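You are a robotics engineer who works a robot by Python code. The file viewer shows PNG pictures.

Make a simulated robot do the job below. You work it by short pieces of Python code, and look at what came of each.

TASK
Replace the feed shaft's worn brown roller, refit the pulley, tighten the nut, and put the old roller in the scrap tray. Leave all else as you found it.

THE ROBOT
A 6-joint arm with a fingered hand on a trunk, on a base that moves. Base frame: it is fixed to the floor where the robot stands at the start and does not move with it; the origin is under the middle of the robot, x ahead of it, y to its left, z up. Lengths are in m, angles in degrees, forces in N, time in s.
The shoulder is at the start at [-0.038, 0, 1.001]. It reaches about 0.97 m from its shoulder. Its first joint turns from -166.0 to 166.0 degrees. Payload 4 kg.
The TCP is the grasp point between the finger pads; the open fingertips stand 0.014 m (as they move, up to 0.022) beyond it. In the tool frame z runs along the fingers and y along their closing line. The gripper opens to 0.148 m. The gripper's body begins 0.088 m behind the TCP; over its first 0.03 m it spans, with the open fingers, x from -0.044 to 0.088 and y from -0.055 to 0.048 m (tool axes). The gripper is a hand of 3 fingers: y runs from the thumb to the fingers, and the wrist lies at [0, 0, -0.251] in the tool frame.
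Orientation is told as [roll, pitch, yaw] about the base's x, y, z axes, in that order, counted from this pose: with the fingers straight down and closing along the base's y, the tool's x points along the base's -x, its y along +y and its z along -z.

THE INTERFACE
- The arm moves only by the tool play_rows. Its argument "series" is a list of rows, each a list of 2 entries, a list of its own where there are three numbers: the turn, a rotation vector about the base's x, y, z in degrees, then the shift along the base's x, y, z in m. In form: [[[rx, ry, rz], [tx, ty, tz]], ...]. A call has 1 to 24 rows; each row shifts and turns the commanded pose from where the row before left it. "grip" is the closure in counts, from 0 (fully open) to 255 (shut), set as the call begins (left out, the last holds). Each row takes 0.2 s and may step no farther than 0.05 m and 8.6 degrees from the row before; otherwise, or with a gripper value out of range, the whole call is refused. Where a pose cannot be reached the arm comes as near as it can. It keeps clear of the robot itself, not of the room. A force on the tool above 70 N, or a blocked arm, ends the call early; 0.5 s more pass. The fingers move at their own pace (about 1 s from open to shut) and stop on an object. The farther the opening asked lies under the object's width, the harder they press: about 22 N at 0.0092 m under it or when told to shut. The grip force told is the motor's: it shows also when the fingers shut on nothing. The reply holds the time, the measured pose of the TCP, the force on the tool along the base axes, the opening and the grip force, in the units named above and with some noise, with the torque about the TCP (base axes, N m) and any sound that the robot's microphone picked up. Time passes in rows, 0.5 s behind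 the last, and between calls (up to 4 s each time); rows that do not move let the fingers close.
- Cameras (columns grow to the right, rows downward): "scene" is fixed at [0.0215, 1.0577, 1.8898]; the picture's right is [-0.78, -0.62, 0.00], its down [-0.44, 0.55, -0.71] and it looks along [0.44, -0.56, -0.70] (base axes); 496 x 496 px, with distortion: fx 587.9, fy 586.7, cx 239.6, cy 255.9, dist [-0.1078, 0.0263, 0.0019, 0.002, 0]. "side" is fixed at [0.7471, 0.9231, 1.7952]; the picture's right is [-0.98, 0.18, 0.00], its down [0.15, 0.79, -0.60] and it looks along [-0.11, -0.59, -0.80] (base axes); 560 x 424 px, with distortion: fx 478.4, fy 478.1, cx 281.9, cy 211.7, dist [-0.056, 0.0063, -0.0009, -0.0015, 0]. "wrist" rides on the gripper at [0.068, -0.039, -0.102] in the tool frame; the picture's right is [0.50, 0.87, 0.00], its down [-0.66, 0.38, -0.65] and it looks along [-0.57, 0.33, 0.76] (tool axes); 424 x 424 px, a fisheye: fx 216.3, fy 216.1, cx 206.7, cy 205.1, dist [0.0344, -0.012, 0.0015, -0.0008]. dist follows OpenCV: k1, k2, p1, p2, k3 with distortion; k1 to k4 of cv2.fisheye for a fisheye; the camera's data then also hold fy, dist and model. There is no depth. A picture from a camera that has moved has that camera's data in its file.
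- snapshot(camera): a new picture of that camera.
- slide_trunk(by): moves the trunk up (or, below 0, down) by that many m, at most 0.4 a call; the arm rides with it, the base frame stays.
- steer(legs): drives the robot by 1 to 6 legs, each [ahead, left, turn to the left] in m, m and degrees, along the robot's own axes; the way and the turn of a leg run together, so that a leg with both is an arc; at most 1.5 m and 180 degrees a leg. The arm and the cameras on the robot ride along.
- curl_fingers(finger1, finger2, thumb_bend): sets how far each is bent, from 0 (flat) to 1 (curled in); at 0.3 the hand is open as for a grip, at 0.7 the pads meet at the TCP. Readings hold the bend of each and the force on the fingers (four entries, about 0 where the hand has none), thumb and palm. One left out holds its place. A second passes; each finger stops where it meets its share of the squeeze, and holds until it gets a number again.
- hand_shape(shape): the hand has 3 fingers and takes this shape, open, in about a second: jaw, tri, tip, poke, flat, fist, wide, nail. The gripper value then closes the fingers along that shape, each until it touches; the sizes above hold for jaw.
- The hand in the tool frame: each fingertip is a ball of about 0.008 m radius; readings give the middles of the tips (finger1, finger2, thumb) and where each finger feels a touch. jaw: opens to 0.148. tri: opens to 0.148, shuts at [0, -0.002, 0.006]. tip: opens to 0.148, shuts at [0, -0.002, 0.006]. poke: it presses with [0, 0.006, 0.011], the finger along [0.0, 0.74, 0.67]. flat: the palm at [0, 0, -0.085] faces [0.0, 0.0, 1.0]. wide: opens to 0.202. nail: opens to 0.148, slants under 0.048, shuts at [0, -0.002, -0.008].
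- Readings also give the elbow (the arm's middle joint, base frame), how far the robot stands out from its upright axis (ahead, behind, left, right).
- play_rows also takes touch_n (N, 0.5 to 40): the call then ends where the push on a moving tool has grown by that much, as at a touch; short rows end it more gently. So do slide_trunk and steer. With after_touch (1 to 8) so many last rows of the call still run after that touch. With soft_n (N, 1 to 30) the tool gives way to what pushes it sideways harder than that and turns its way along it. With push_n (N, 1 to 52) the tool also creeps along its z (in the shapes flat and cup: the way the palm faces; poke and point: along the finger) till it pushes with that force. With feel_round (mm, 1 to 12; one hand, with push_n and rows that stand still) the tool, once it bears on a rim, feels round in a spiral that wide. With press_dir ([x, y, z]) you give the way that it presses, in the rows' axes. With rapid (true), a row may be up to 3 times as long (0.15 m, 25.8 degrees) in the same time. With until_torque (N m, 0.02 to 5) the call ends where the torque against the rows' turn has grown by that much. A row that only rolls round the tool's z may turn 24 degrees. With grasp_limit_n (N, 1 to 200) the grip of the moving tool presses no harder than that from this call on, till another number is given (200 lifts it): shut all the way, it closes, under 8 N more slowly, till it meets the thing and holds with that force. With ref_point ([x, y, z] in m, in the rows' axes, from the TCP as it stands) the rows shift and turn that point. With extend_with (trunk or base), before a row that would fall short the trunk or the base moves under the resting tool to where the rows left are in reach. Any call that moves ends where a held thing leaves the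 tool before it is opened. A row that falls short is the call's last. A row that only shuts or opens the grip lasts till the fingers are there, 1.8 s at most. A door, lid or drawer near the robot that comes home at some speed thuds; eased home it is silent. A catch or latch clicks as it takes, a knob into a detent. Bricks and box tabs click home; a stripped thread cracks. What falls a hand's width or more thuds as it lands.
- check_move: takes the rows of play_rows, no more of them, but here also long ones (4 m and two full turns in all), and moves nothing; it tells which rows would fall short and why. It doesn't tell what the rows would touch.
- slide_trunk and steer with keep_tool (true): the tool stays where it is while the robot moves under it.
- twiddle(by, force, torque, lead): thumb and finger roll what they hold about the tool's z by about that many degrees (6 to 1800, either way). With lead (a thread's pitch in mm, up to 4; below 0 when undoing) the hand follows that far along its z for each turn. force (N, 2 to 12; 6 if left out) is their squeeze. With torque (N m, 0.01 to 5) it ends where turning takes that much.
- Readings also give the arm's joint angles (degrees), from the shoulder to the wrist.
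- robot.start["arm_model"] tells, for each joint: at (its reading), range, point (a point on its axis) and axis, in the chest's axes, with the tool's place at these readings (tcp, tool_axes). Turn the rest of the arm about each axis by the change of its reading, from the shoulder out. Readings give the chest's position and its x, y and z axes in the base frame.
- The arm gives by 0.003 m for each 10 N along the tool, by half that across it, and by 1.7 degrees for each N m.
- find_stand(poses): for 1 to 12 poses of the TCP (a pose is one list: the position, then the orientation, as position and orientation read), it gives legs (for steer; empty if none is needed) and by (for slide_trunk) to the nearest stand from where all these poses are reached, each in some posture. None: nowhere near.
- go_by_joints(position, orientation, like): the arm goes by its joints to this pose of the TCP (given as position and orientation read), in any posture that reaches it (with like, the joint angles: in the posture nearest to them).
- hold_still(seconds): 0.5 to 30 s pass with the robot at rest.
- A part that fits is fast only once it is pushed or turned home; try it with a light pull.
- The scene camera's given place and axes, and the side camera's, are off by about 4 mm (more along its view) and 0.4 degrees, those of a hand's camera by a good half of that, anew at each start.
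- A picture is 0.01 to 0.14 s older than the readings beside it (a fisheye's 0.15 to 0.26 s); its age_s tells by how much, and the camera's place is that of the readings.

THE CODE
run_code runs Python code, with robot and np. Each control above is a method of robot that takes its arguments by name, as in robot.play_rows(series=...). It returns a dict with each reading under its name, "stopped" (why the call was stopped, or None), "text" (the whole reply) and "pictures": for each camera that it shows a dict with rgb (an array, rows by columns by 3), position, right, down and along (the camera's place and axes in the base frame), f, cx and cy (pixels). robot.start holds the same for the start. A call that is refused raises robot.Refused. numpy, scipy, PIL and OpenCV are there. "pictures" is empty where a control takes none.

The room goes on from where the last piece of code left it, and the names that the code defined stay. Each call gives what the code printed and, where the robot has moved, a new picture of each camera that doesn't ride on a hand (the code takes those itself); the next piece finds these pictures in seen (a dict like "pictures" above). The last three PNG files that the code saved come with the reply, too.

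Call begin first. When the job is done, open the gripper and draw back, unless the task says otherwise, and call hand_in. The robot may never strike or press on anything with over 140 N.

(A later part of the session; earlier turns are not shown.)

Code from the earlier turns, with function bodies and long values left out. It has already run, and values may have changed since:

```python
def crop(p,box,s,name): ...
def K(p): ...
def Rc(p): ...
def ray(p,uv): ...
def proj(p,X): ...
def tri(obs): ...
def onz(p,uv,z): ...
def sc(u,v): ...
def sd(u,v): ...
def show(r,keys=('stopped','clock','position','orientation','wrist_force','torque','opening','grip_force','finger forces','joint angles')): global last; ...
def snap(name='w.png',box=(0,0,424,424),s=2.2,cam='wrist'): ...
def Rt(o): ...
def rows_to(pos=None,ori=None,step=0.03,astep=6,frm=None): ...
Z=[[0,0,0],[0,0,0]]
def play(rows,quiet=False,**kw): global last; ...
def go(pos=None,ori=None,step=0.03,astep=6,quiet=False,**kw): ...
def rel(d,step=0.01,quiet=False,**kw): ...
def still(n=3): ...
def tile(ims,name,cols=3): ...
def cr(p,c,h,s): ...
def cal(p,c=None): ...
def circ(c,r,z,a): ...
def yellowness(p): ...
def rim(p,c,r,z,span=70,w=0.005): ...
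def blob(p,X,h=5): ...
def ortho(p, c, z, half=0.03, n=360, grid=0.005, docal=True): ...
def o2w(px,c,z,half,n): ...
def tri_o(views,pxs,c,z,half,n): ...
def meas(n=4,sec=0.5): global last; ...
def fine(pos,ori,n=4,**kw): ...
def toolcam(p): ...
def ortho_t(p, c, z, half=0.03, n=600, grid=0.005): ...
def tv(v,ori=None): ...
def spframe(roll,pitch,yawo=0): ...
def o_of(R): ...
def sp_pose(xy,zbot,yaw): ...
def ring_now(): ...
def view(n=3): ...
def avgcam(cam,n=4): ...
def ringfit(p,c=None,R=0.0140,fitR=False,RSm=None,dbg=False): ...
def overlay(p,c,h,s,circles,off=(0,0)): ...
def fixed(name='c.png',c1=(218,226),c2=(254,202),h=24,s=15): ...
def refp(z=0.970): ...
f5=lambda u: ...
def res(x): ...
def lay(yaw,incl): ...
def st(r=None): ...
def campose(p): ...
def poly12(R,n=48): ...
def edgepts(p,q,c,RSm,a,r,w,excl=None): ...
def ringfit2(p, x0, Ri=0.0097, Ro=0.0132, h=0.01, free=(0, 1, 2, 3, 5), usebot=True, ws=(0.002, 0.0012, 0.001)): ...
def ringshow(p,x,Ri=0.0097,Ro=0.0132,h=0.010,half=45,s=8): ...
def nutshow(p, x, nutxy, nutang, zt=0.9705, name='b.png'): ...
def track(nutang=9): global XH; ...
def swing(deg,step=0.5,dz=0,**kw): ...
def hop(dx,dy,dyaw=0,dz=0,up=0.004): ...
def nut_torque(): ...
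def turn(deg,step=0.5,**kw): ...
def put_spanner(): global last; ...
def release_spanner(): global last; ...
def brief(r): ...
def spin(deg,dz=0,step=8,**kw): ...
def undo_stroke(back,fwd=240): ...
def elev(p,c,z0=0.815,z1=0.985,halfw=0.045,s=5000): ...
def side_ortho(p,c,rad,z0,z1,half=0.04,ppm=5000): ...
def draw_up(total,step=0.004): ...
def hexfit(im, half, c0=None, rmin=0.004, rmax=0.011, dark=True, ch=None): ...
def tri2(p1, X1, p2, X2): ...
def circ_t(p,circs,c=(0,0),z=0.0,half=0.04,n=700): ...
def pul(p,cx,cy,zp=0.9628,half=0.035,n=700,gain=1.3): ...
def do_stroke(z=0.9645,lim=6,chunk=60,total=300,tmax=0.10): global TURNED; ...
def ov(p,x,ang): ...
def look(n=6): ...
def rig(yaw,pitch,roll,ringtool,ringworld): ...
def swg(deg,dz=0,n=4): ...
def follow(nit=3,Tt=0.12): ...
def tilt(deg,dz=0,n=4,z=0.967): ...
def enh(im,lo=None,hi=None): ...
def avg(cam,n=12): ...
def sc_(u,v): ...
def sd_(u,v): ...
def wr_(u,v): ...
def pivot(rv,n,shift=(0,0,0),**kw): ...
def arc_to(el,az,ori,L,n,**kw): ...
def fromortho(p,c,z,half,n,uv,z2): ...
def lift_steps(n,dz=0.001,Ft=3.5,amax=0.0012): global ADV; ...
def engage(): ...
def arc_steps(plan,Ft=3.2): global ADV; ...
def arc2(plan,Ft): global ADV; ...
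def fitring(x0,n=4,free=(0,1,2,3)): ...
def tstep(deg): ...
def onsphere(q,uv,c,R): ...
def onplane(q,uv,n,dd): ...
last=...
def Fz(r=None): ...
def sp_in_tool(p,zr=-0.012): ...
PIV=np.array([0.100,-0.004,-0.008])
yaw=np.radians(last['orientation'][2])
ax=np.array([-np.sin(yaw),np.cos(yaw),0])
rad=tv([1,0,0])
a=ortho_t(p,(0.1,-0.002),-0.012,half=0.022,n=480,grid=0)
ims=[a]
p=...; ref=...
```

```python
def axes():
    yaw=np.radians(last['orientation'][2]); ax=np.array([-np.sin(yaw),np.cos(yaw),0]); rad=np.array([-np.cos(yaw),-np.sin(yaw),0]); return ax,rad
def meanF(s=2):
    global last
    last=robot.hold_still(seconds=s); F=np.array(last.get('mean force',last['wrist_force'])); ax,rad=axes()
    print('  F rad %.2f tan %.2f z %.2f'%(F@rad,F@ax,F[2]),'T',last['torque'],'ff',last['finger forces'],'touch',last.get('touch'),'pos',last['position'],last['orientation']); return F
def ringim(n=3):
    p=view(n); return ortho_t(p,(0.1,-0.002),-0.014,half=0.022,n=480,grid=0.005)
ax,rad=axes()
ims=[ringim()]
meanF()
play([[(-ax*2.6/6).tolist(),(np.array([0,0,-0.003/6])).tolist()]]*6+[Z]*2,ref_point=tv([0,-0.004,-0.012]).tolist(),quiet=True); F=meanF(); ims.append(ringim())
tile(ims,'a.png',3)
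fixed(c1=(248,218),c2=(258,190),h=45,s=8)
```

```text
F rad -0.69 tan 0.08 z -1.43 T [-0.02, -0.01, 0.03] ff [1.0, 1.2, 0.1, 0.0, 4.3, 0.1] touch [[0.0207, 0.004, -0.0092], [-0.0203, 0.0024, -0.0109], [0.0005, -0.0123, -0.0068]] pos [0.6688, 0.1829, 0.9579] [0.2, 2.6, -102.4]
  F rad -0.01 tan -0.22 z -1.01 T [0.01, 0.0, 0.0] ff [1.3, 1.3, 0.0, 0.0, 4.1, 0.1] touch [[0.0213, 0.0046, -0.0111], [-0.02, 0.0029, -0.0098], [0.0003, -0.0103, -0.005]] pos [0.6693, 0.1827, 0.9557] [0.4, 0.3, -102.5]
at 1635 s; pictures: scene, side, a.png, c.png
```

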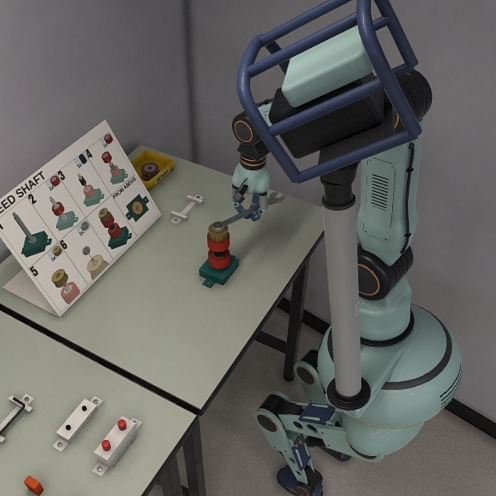

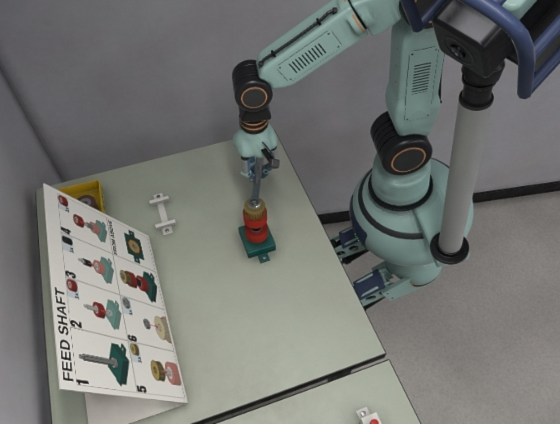

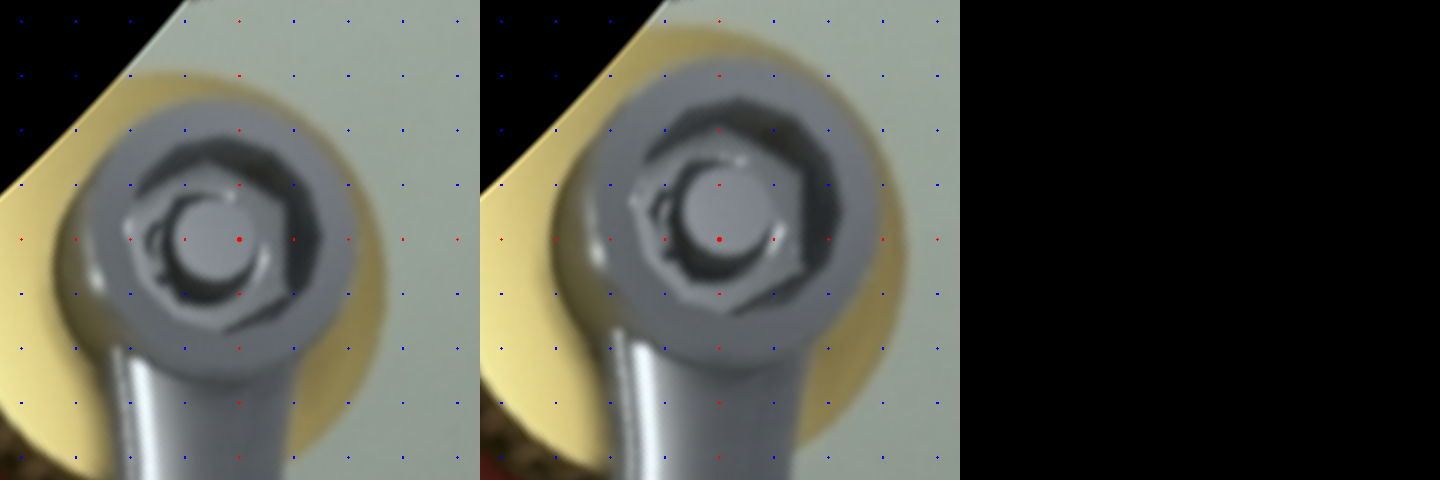

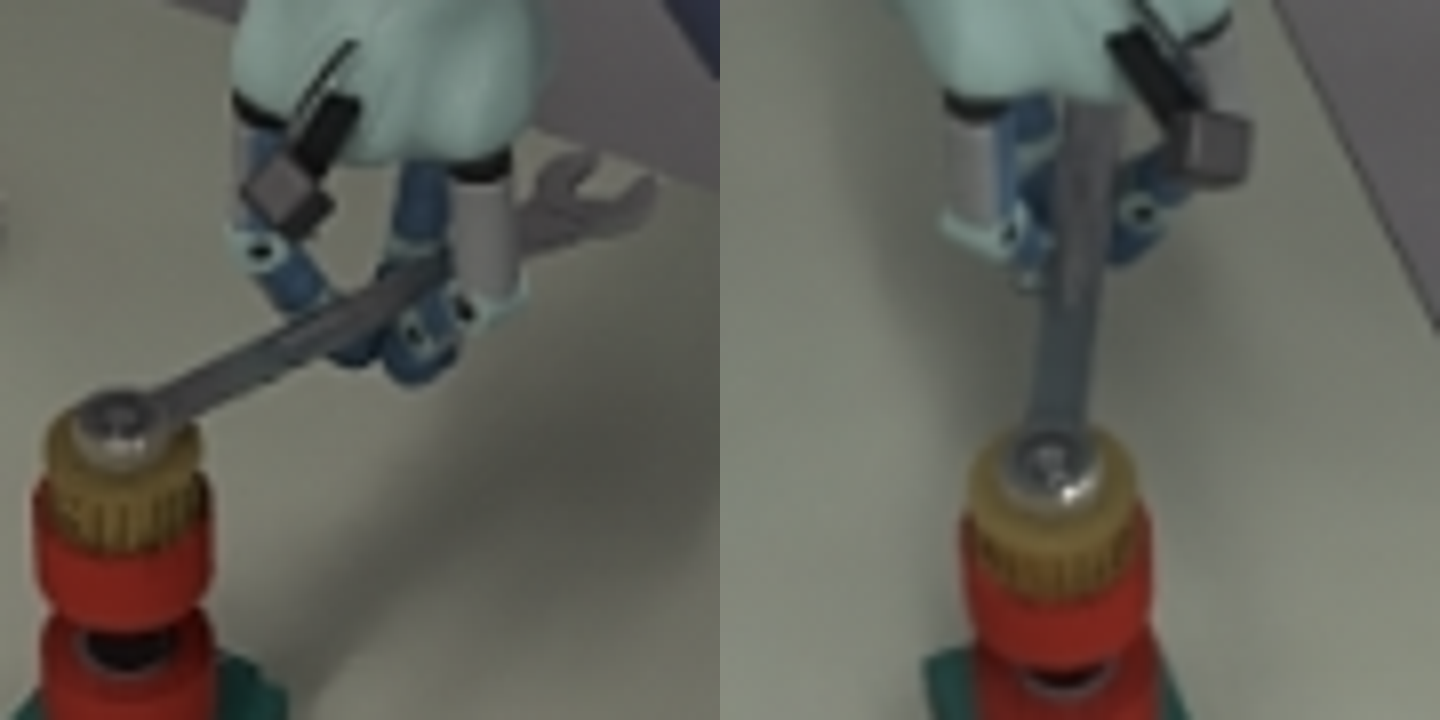

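```python
ims=[]
def rollhand(deg,ref=(0.05,-0.0035,-0.012)):
    ax,rad=axes(); n=max(2,int(abs(deg)/0.7))
    return play([[(-rad*deg/n).tolist(),[0,0,0]]]*n+[Z]*2,ref_point=tv(ref).tolist(),quiet=True)
for i in range(3):
    r=rollhand(-4); F=meanF(1); ims.append(ringim())
    if r['stopped'] or np.hypot(F[0],F[1])>2.5 or F[2]<-3 or F[2]>0.5: break
tile(ims,'a.png',3)
p=view(3); ortho_t(p,(0.02,0.0),-0.014,half=0.11,n=880,grid=0.01).save('b.png')
fixed(c1=(248,218),c2=(258,190),h=45,s=8)
```

```text
F rad -0.19 tan -0.26 z -1.26 T [0.02, -0.01, 0.02] ff [1.3, 1.5, 0.0, 0.0, 4.6, 0.1] touch [[0.0224, 0.004, -0.0121], [-0.0202, 0.003, -0.0121], [-0.0004, -0.0104, -0.0059]] pos [0.6676, 0.1837, 0.9541] [-3.7, 0.2, -102.3]
  F rad -0.28 tan -0.35 z -1.01 T [0.04, -0.04, 0.04] ff [1.1, 1.0, 0.1, 0.0, 4.3, 0.0] touch [[0.0216, 0.0039, -0.0127], [-0.0203, 0.0044, -0.0132], [0.0002, -0.0109, -0.0046]] pos [0.6665, 0.183, 0.9559] [-7.8, 0.2, -102.4]
  F rad -0.40 tan 0.04 z -1.40 T [-0.02, 0.0, -0.02] ff [1.0, 0.9, 0.1, 0.1, 4.0, 0.0] touch [[0.0231, 0.0044, -0.0135], [-0.021, 0.004, -0.0139], [0.0006, -0.0105, -0.0044]] pos [0.6653, 0.1821, 0.9557] [-11.6, 0.0, -102.3]
at 1642 s; pictures: scene, side, a.png, b.png, c.png
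```

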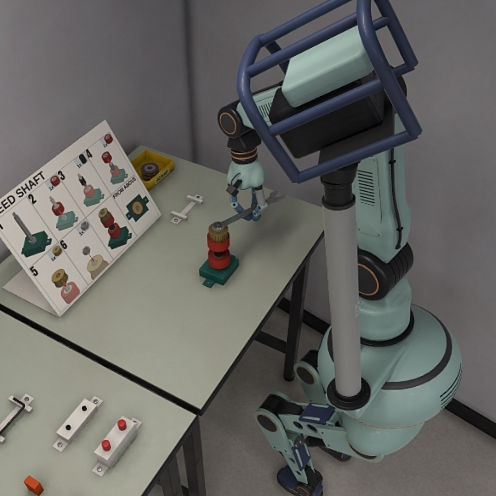

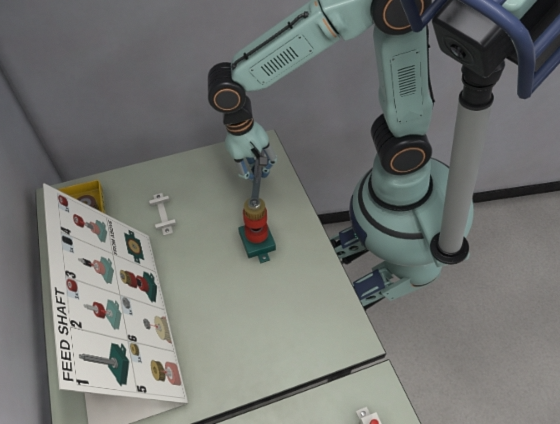

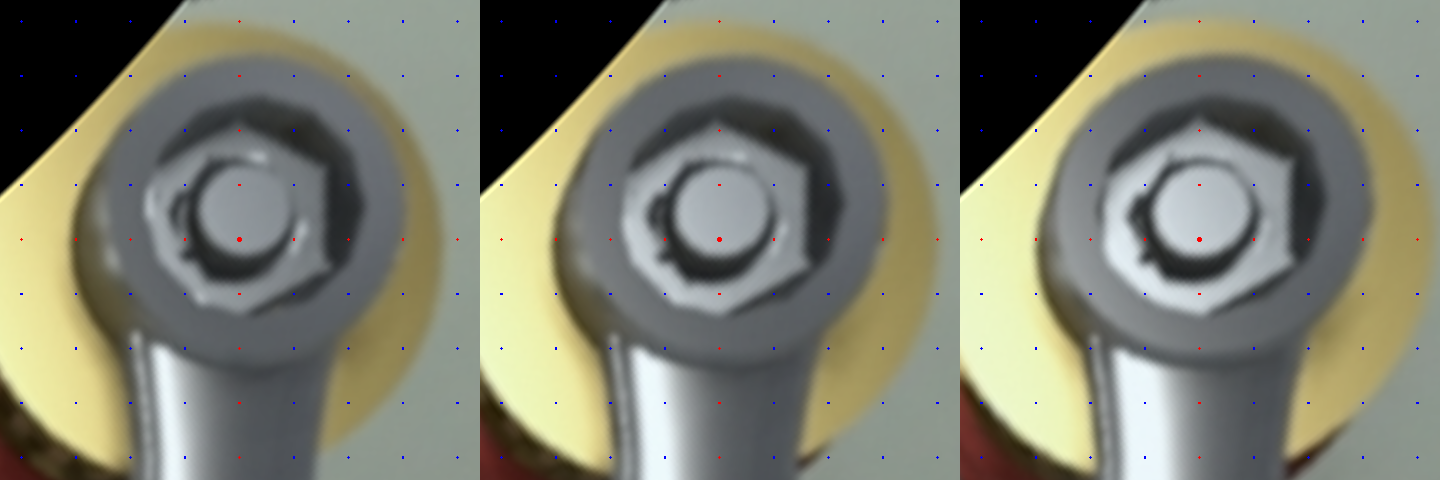

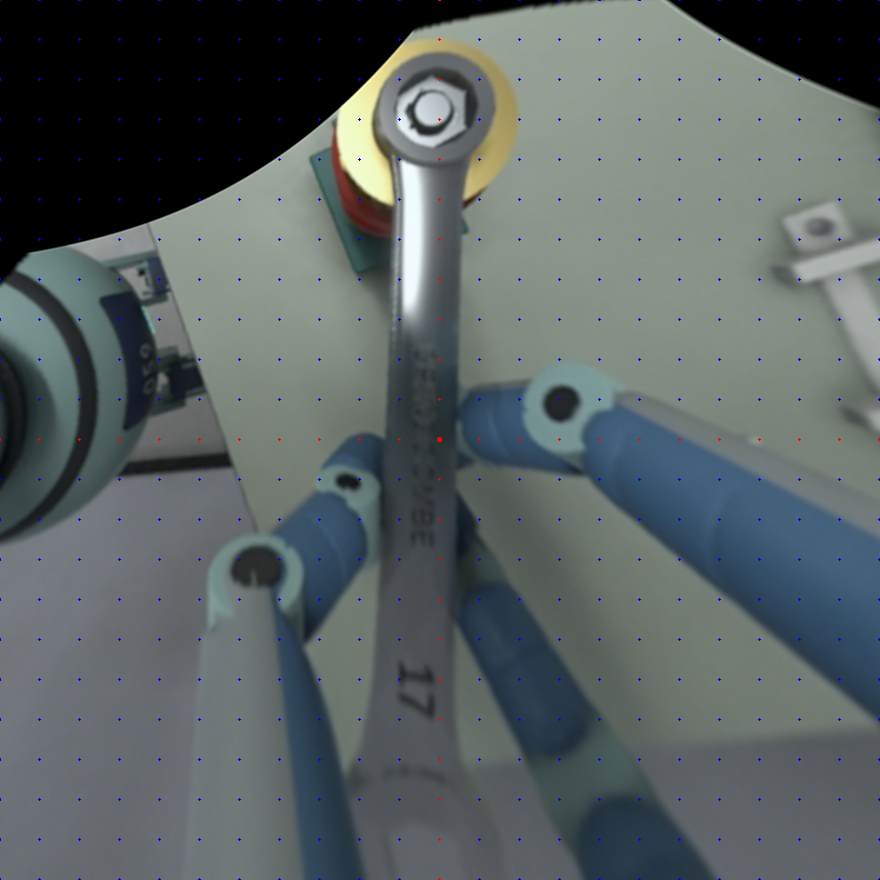

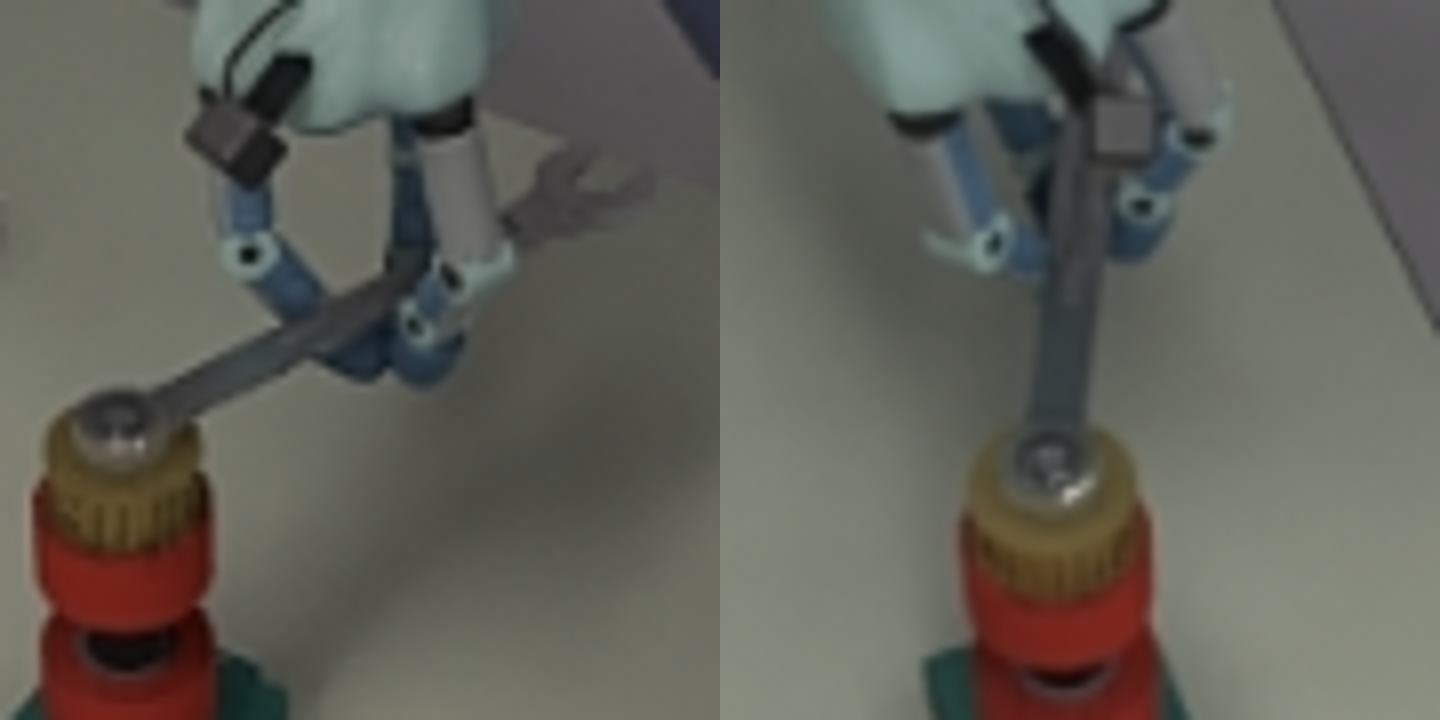

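```python
ims=[]
r=rollhand(-4,(0.05,-0.0035,-0.014)); F=meanF(1); ims.append(ringim())
r=rollhand(+4,(0.05,-0.0035,-0.014)); F=meanF(1); ims.append(ringim())
r=rollhand(+3.5,(0.05,-0.0035,-0.014)); F=meanF(2); ims.append(ringim())
tile(ims,'a.png',3)
p=view(3); ortho_t(p,(0.02,0.0),-0.016,half=0.11,n=880,grid=0.01).save('b.png')
fixed(c1=(248,218),c2=(258,190),h=45,s=8)
```

```text
F rad -0.08 tan 0.35 z -1.13 T [0.01, -0.04, 0.01] ff [0.6, 0.7, 0.1, 0.0, 3.8, 0.0] touch [[0.0226, 0.0044, -0.0153], [-0.0226, 0.0038, -0.0148], [-0.0001, -0.0081, -0.0029]] pos [0.6641, 0.1828, 0.9561] [-15.7, 0.2, -102.5]
  F rad -0.26 tan 0.43 z -1.27 T [0.01, 0.0, 0.02] ff [0.7, 0.8, 0.0, 0.0, 3.6, 0.0] touch [[0.0233, 0.0042, -0.0151], [-0.0224, 0.0041, -0.0149], [0.0, -0.0082, -0.0021]] pos [0.665, 0.1838, 0.9545] [-12.0, -0.1, -102.5]
  F rad 0.06 tan -0.02 z -1.46 T [-0.04, 0.0, 0.01] ff [0.8, 0.7, 0.0, 0.0, 3.7, 0.0] touch [[0.0224, 0.004, -0.015], [-0.0217, 0.0042, -0.0149], [0.0, -0.0078, -0.0024]] pos [0.6671, 0.1837, 0.9546] [-8.5, 0.0, -102.4]
at 1651 s; pictures: scene, side, a.png, b.png, c.png
```

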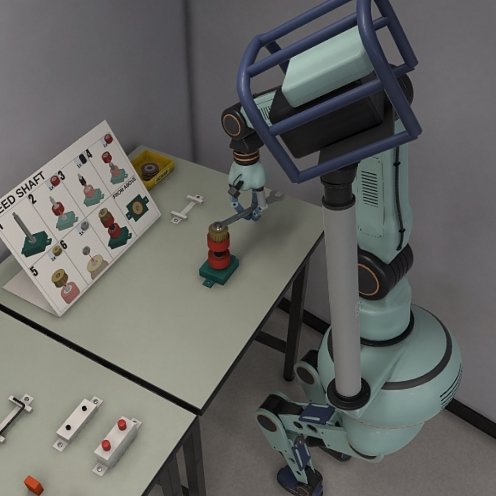

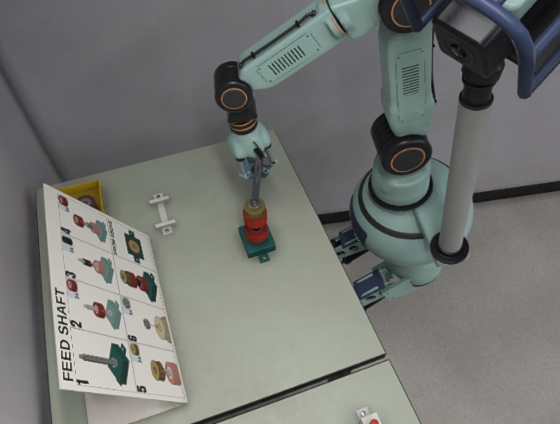

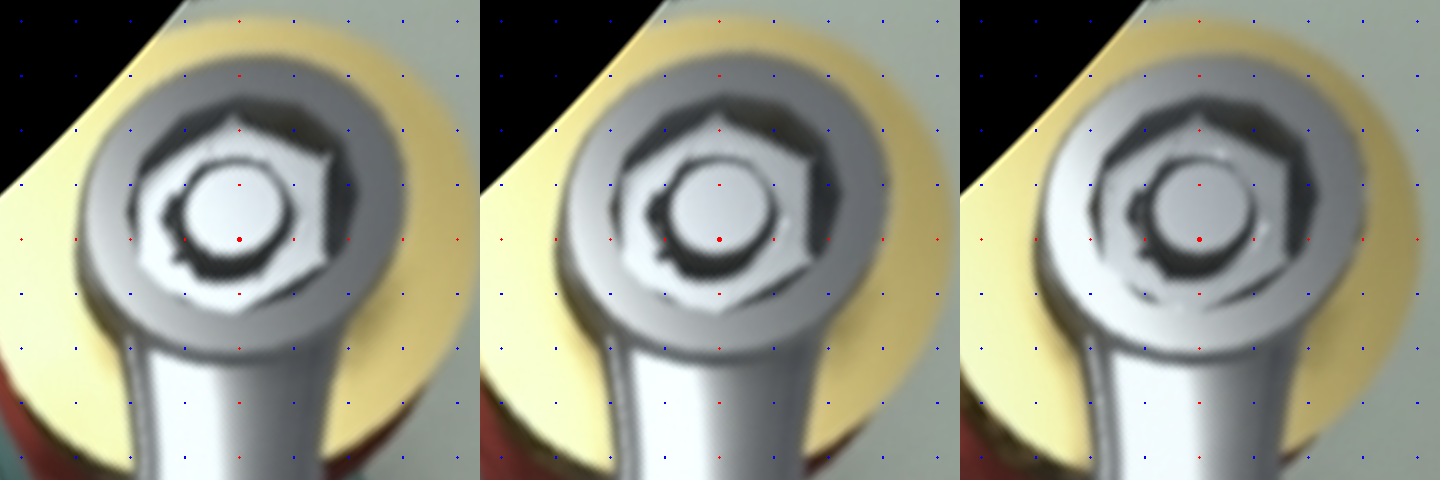

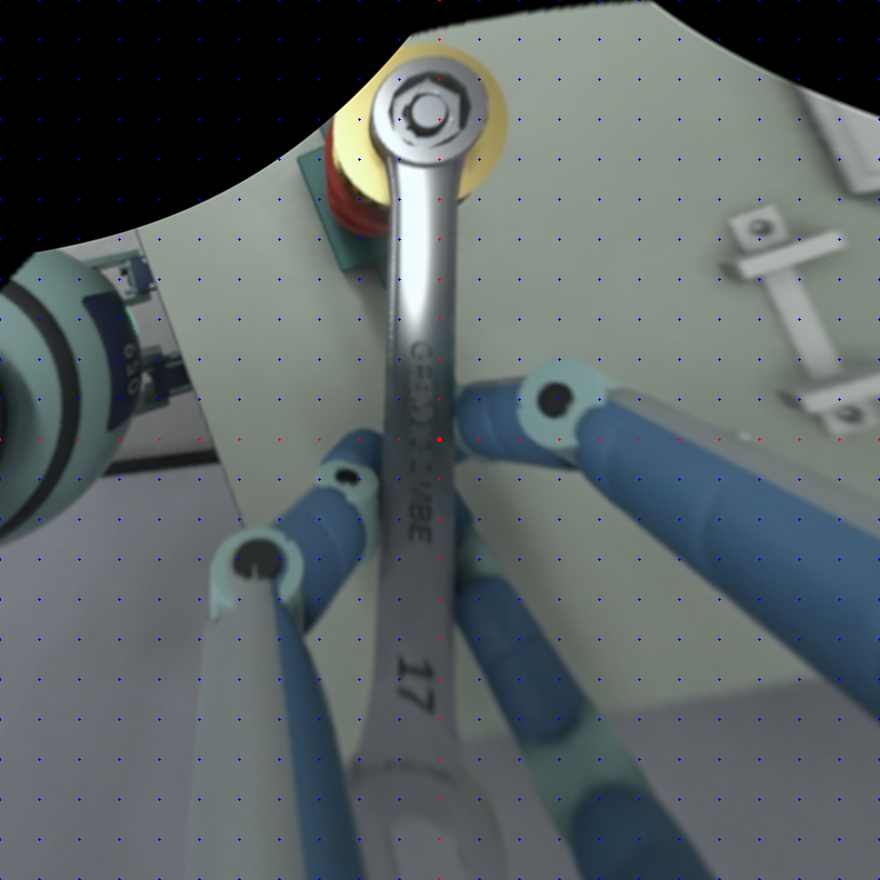

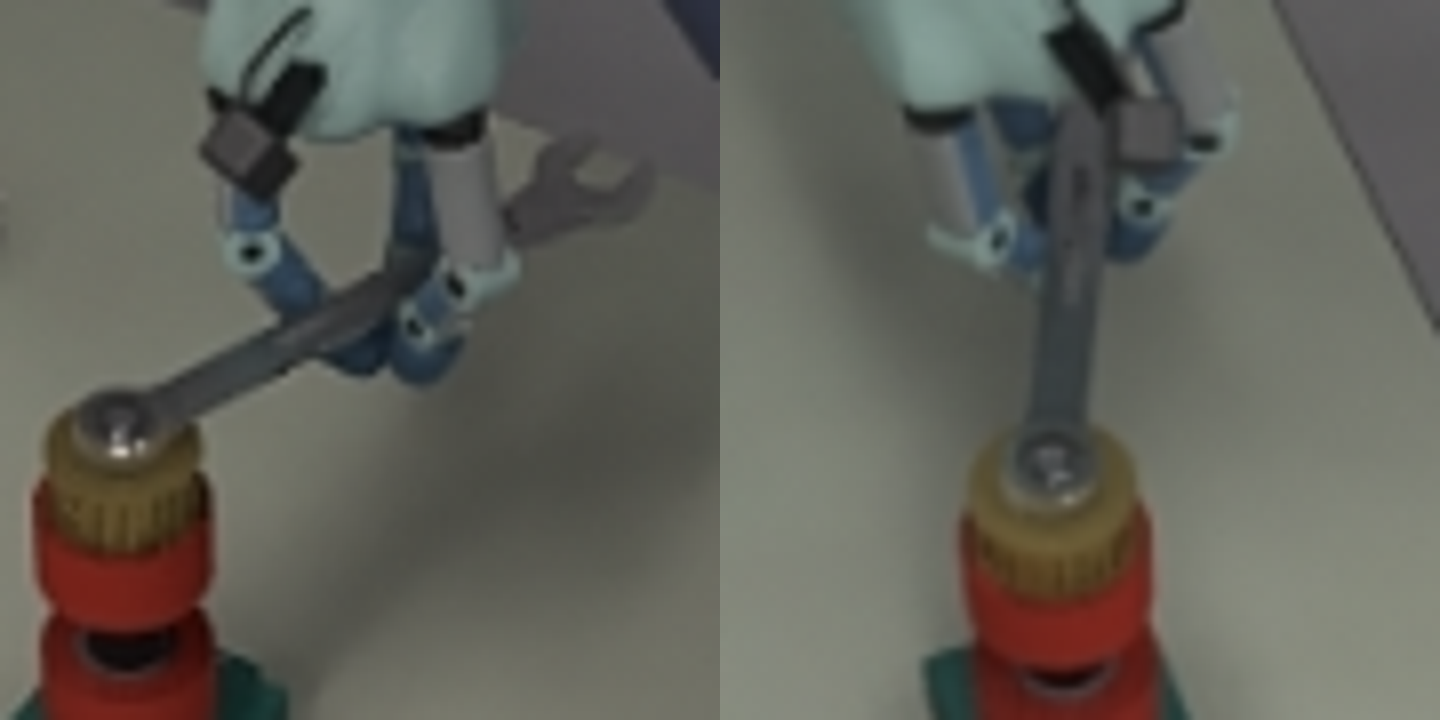

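```python
ims=[]
for i in range(3):
    r=play([[[0,0,0],[0,0,0.0005]]]*3,quiet=True); F=meanF(1); ims.append(ringim())
    if r['stopped'] or np.hypot(F[0],F[1])>0.7 or F[2]<-2.2: break
tile(ims,'a.png',3)
fixed(c1=(248,218),c2=(258,190),h=45,s=8)
```

```text
F rad 0.08 tan -0.28 z -1.28 T [-0.01, 0.0, -0.01] ff [0.7, 0.8, 0.1, 0.0, 3.7, 0.1] touch [[0.0227, 0.0028, -0.0145], [-0.0228, 0.0041, -0.0158], [0.0002, -0.0075, -0.0015]] pos [0.6661, 0.1827, 0.9566] [-8.5, 0.0, -102.4]
  F rad -0.04 tan -0.18 z -1.34 T [-0.03, 0.0, 0.0] ff [0.8, 0.9, 0.1, 0.0, 3.7, 0.0] touch [[0.0228, 0.0045, -0.0153], [-0.0227, 0.0032, -0.0147], [-0.0002, -0.0081, -0.0015]] pos [0.667, 0.1826, 0.9583] [-8.5, 0.0, -102.4]
  F rad -0.13 tan 0.12 z -1.39 T [0.02, 0.0, 0.01] ff [0.9, 0.8, 0.0, 0.0, 3.6, 0.1] touch [[0.0231, 0.0044, -0.0146], [-0.0226, 0.004, -0.0152], [0.0, -0.0085, -0.0019]] pos [0.6663, 0.1839, 0.9593] [-8.5, 0.0, -102.4]
at 1656 s; pictures: scene, side, a.png, c.png
```

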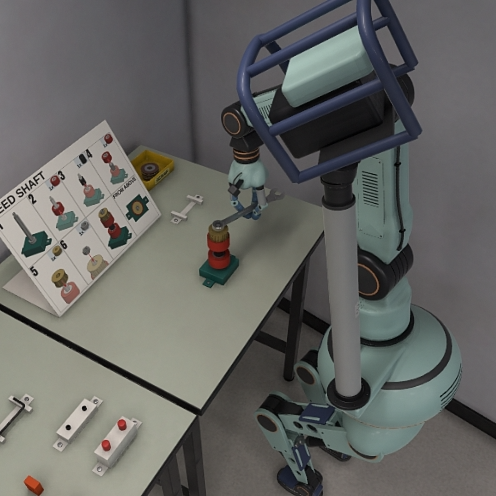

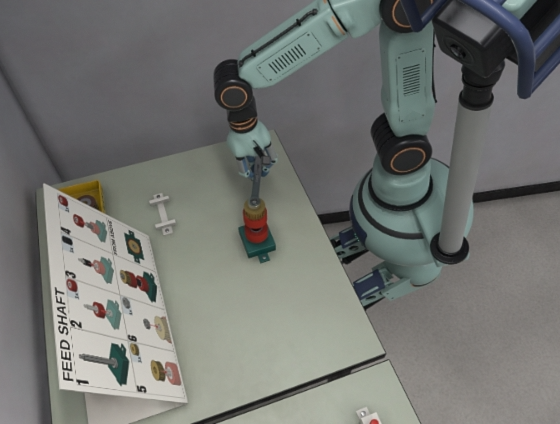

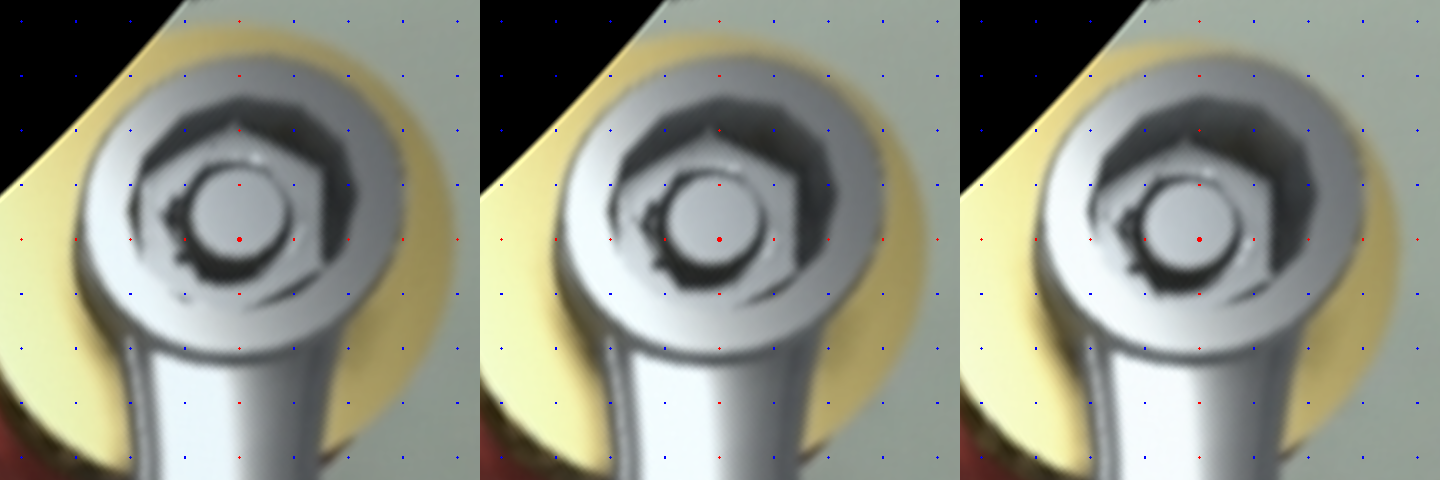

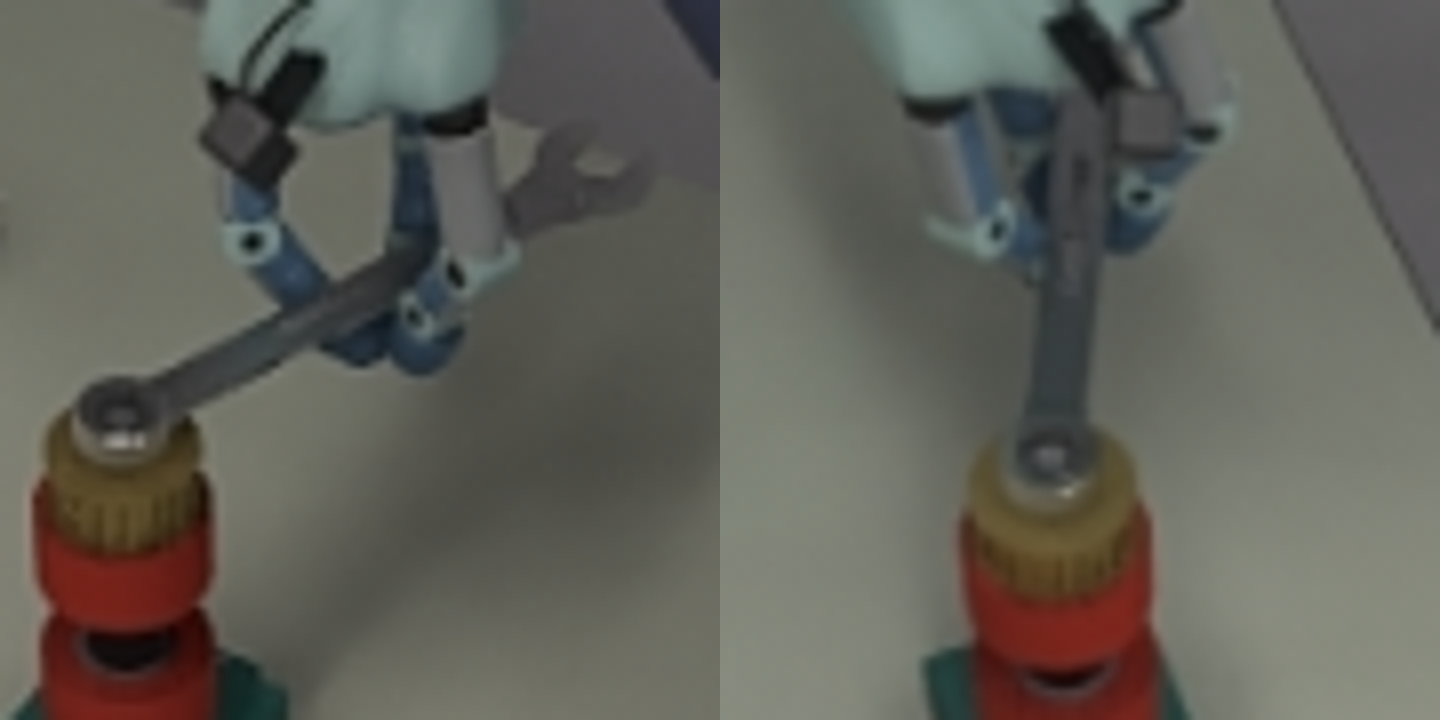

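```python
ims=[]
for i in range(3):
    r=play([[[0,0,0],[0,0,0.0005]]]*(3 if i<2 else 6),quiet=True); F=meanF(1); ims.append(ringim())
    if r['stopped'] or np.hypot(F[0],F[1])>0.7 or F[2]<-2.2: break
tile(ims,'a.png',3)
fixed(c1=(248,218),c2=(258,190),h=45,s=8)
```

```text
F rad -0.24 tan -0.09 z -1.46 T [-0.02, 0.0, -0.04] ff [0.8, 0.8, 0.0, 0.1, 3.7, 0.0] touch [[0.0232, 0.0041, -0.0146], [-0.0218, 0.0035, -0.0145], [-0.0001, -0.0081, -0.0014]] pos [0.6668, 0.1833, 0.9598] [-8.5, 0.0, -102.4]
  F rad -0.22 tan 0.10 z -1.13 T [0.01, -0.03, -0.02] ff [0.9, 0.9, 0.0, 0.0, 3.7, 0.1] touch [[0.0226, 0.0042, -0.0157], [-0.0224, 0.0043, -0.0153], [-0.0003, -0.0074, -0.001]] pos [0.6665, 0.1832, 0.9627] [-8.5, 0.0, -102.4]
  F rad -0.09 tan -0.26 z -1.44 T [0.0, 0.02, 0.04] ff [0.8, 0.7, 0.0, 0.0, 3.7, 0.0] touch [[0.0229, 0.0039, -0.015], [-0.0226, 0.0042, -0.0154], [-0.0001, -0.0073, -0.0024]] pos [0.6662, 0.1826, 0.9652] [-8.5, 0.0, -102.4]
at 1662 s; pictures: scene, side, a.png, c.png
```

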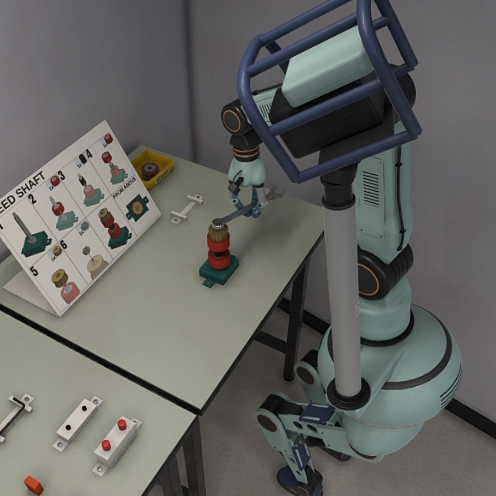

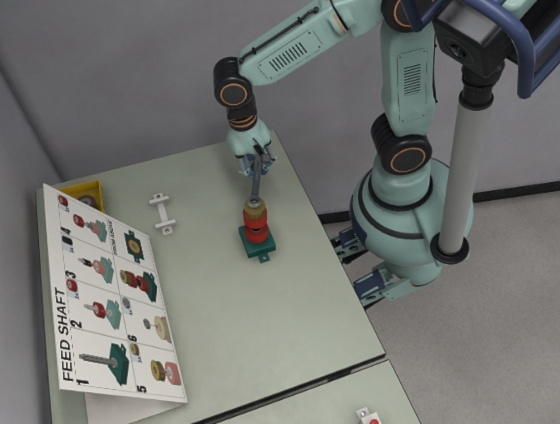

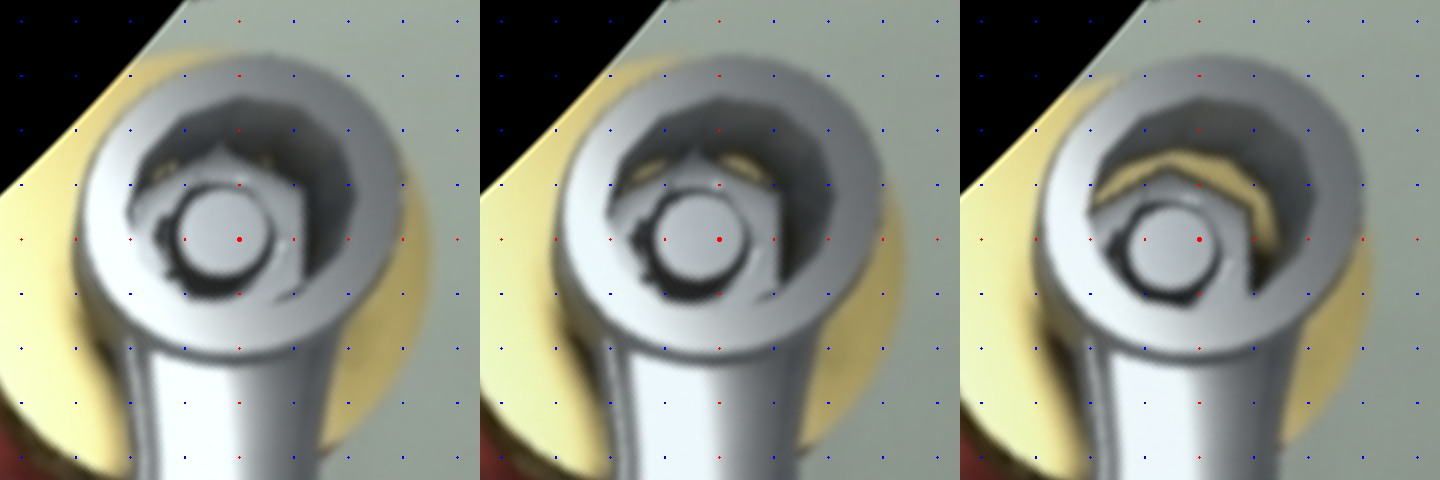

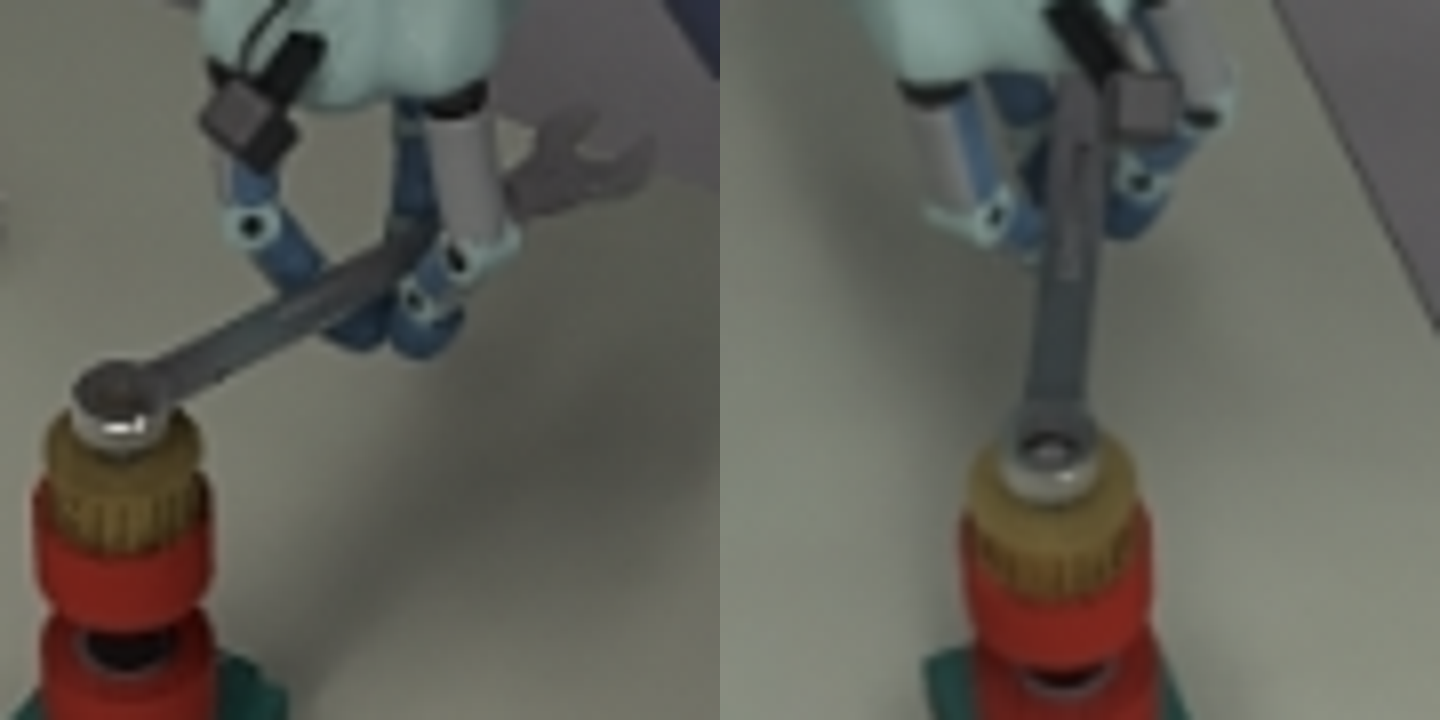

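```python
def smooth(pos,ori=None,vmax=0.006,amax=1.0):
    rows=rows_to(pos,ori,step=10,astep=1000); rv,dp=np.array(rows[0][0]),np.array(rows[0][1])
    n=max(4,int(np.ceil(max(np.linalg.norm(dp)/vmax,np.linalg.norm(rv)/amax)*1.57))); n=min(n,24)
    w=np.sin(np.pi*(np.arange(n)+.5)/n); w/=w.sum()
    return play([[(rv*k).tolist(),(dp*k).tolist()] for k in w],quiet=True)
P=np.array(last['position'])
smooth(P+[0,0,0.012],vmax=0.002); st()
smooth([0.735,0.170,0.977],[-8.5,0,-98]); st()
p=view(2); a=ortho_t(p,(0.02,0.0),-0.016,half=0.11,n=660,grid=0.01)
pn=p
if not last['stopped']:
    smooth([0.78,0.160,0.915],[-8.5,0,-90]); st()
if not last['stopped']:
    smooth([0.82,0.152,0.865],[-8.5,0,-82]); st()
p=view(2); b=ortho_t(p,(0.02,0.0),-0.016,half=0.11,n=660,grid=0.01)
tile([a,b],'a.png',2)
```

```text
pos [0.6655, 0.1828, 0.9776] ori [-8.5, 0.0, -102.4] F [-1.2, 0.0, -1.3] T [-0.03, 0.01, -0.02] op 0.0043 ff [0.8, 0.9, 0.1, 0.0, 3.8, 0.0] touch [[0.0229, 0.0043, -0.0143], [-0.0218, 0.0047, -0.015], [0.0003, -0.0078, -0.0019]] stop None
pos [0.736, 0.1721, 0.9792] ori [-8.4, 0.0, -97.9] F [0.0, -0.2, -1.6] T [-0.03, -0.01, -0.02] op 0.0043 ff [0.8, 0.9, 0.0, 0.1, 3.7, 0.1] touch [[0.0225, 0.004, -0.0146], [-0.0221, 0.0038, -0.0147], [-0.0001, -0.0074, -0.0021]] stop None
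pos [0.7807, 0.1581, 0.9129] ori [-8.6, -0.2, -89.9] F [-0.1, -0.4, -1.7] T [0.02, 0.0, 0.01] op 0.0043 ff [0.7, 0.8, 0.1, 0.0, 3.7, 0.0] touch [[0.0228, 0.0051, -0.0145], [-0.0228, 0.0039, -0.0149], [0.0006, -0.008, -0.0018]] stop None
pos [0.8198, 0.1518, 0.8657] ori [-8.3, 0.4, -82.1] F [-1.0, 0.2, -0.5] T [-0.01, 0.03, 0.02] op 0.0043 ff [0.9, 0.7, 0.0, 0.1, 3.7, 0.1] touch [[0.022, 0.0032, -0.0138], [-0.0222, 0.0038, -0.0164], [0.0, -0.0081, -0.0017]] stop None
at 1677 s; pictures: scene, side, a.png
```

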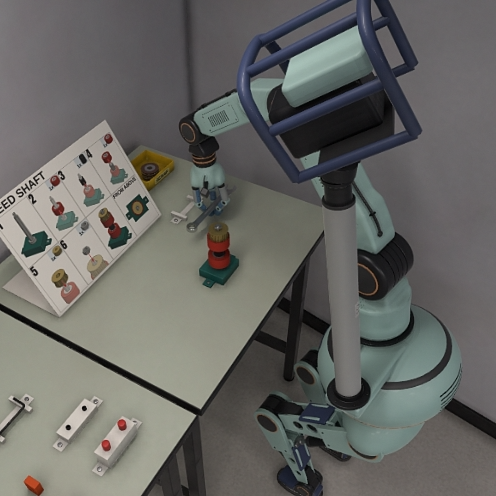

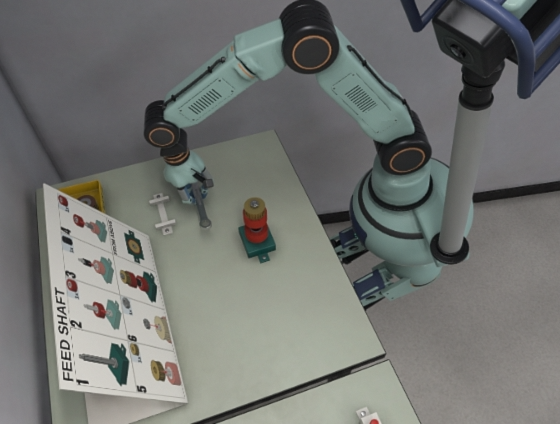

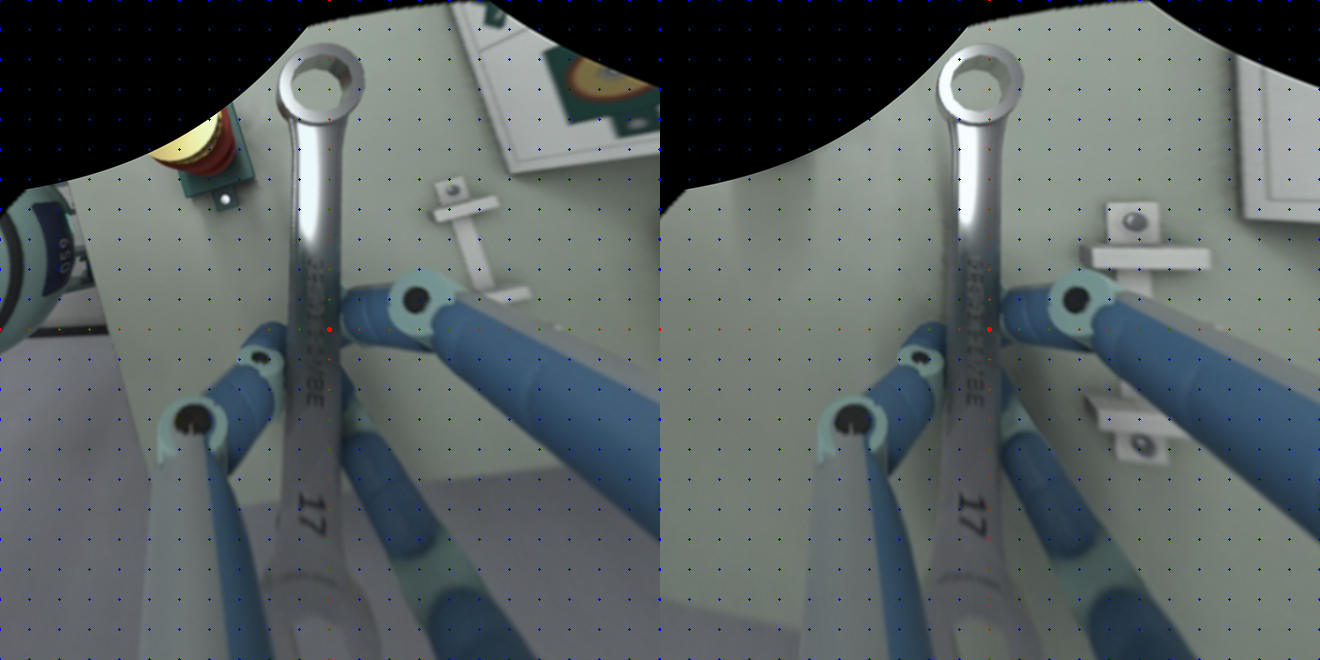

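```python
smooth([0.9125,0.1555,0.853],[-8.5,0,-81.8]); st(still(3))
p=view(3)
tile([ortho(p,[0.905,0.17],0.831,0.11,720,0.01),ortho(p,[0.905,0.17],last['position'][2]+0.019,0.11,720,0.01)],'a.png',2)
fixed(c1=(190,200),c2=(168,203),h=45,s=8)
```

```text
pos [0.9101, 0.155, 0.8523] ori [-8.5, -0.2, -81.8] F [-0.38, -0.02, -1.31] T [-0.02, -0.03, 0.01] op 0.0043 ff [0.8, 0.7, 0.0, 0.1, 3.7, 0.1] touch [[0.0228, 0.0045, -0.0143], [-0.0224, 0.0034, -0.0155], [-0.0002, -0.0079, -0.0023]] stop None
at 1683 s; pictures: scene, side, a.png, c.png
```

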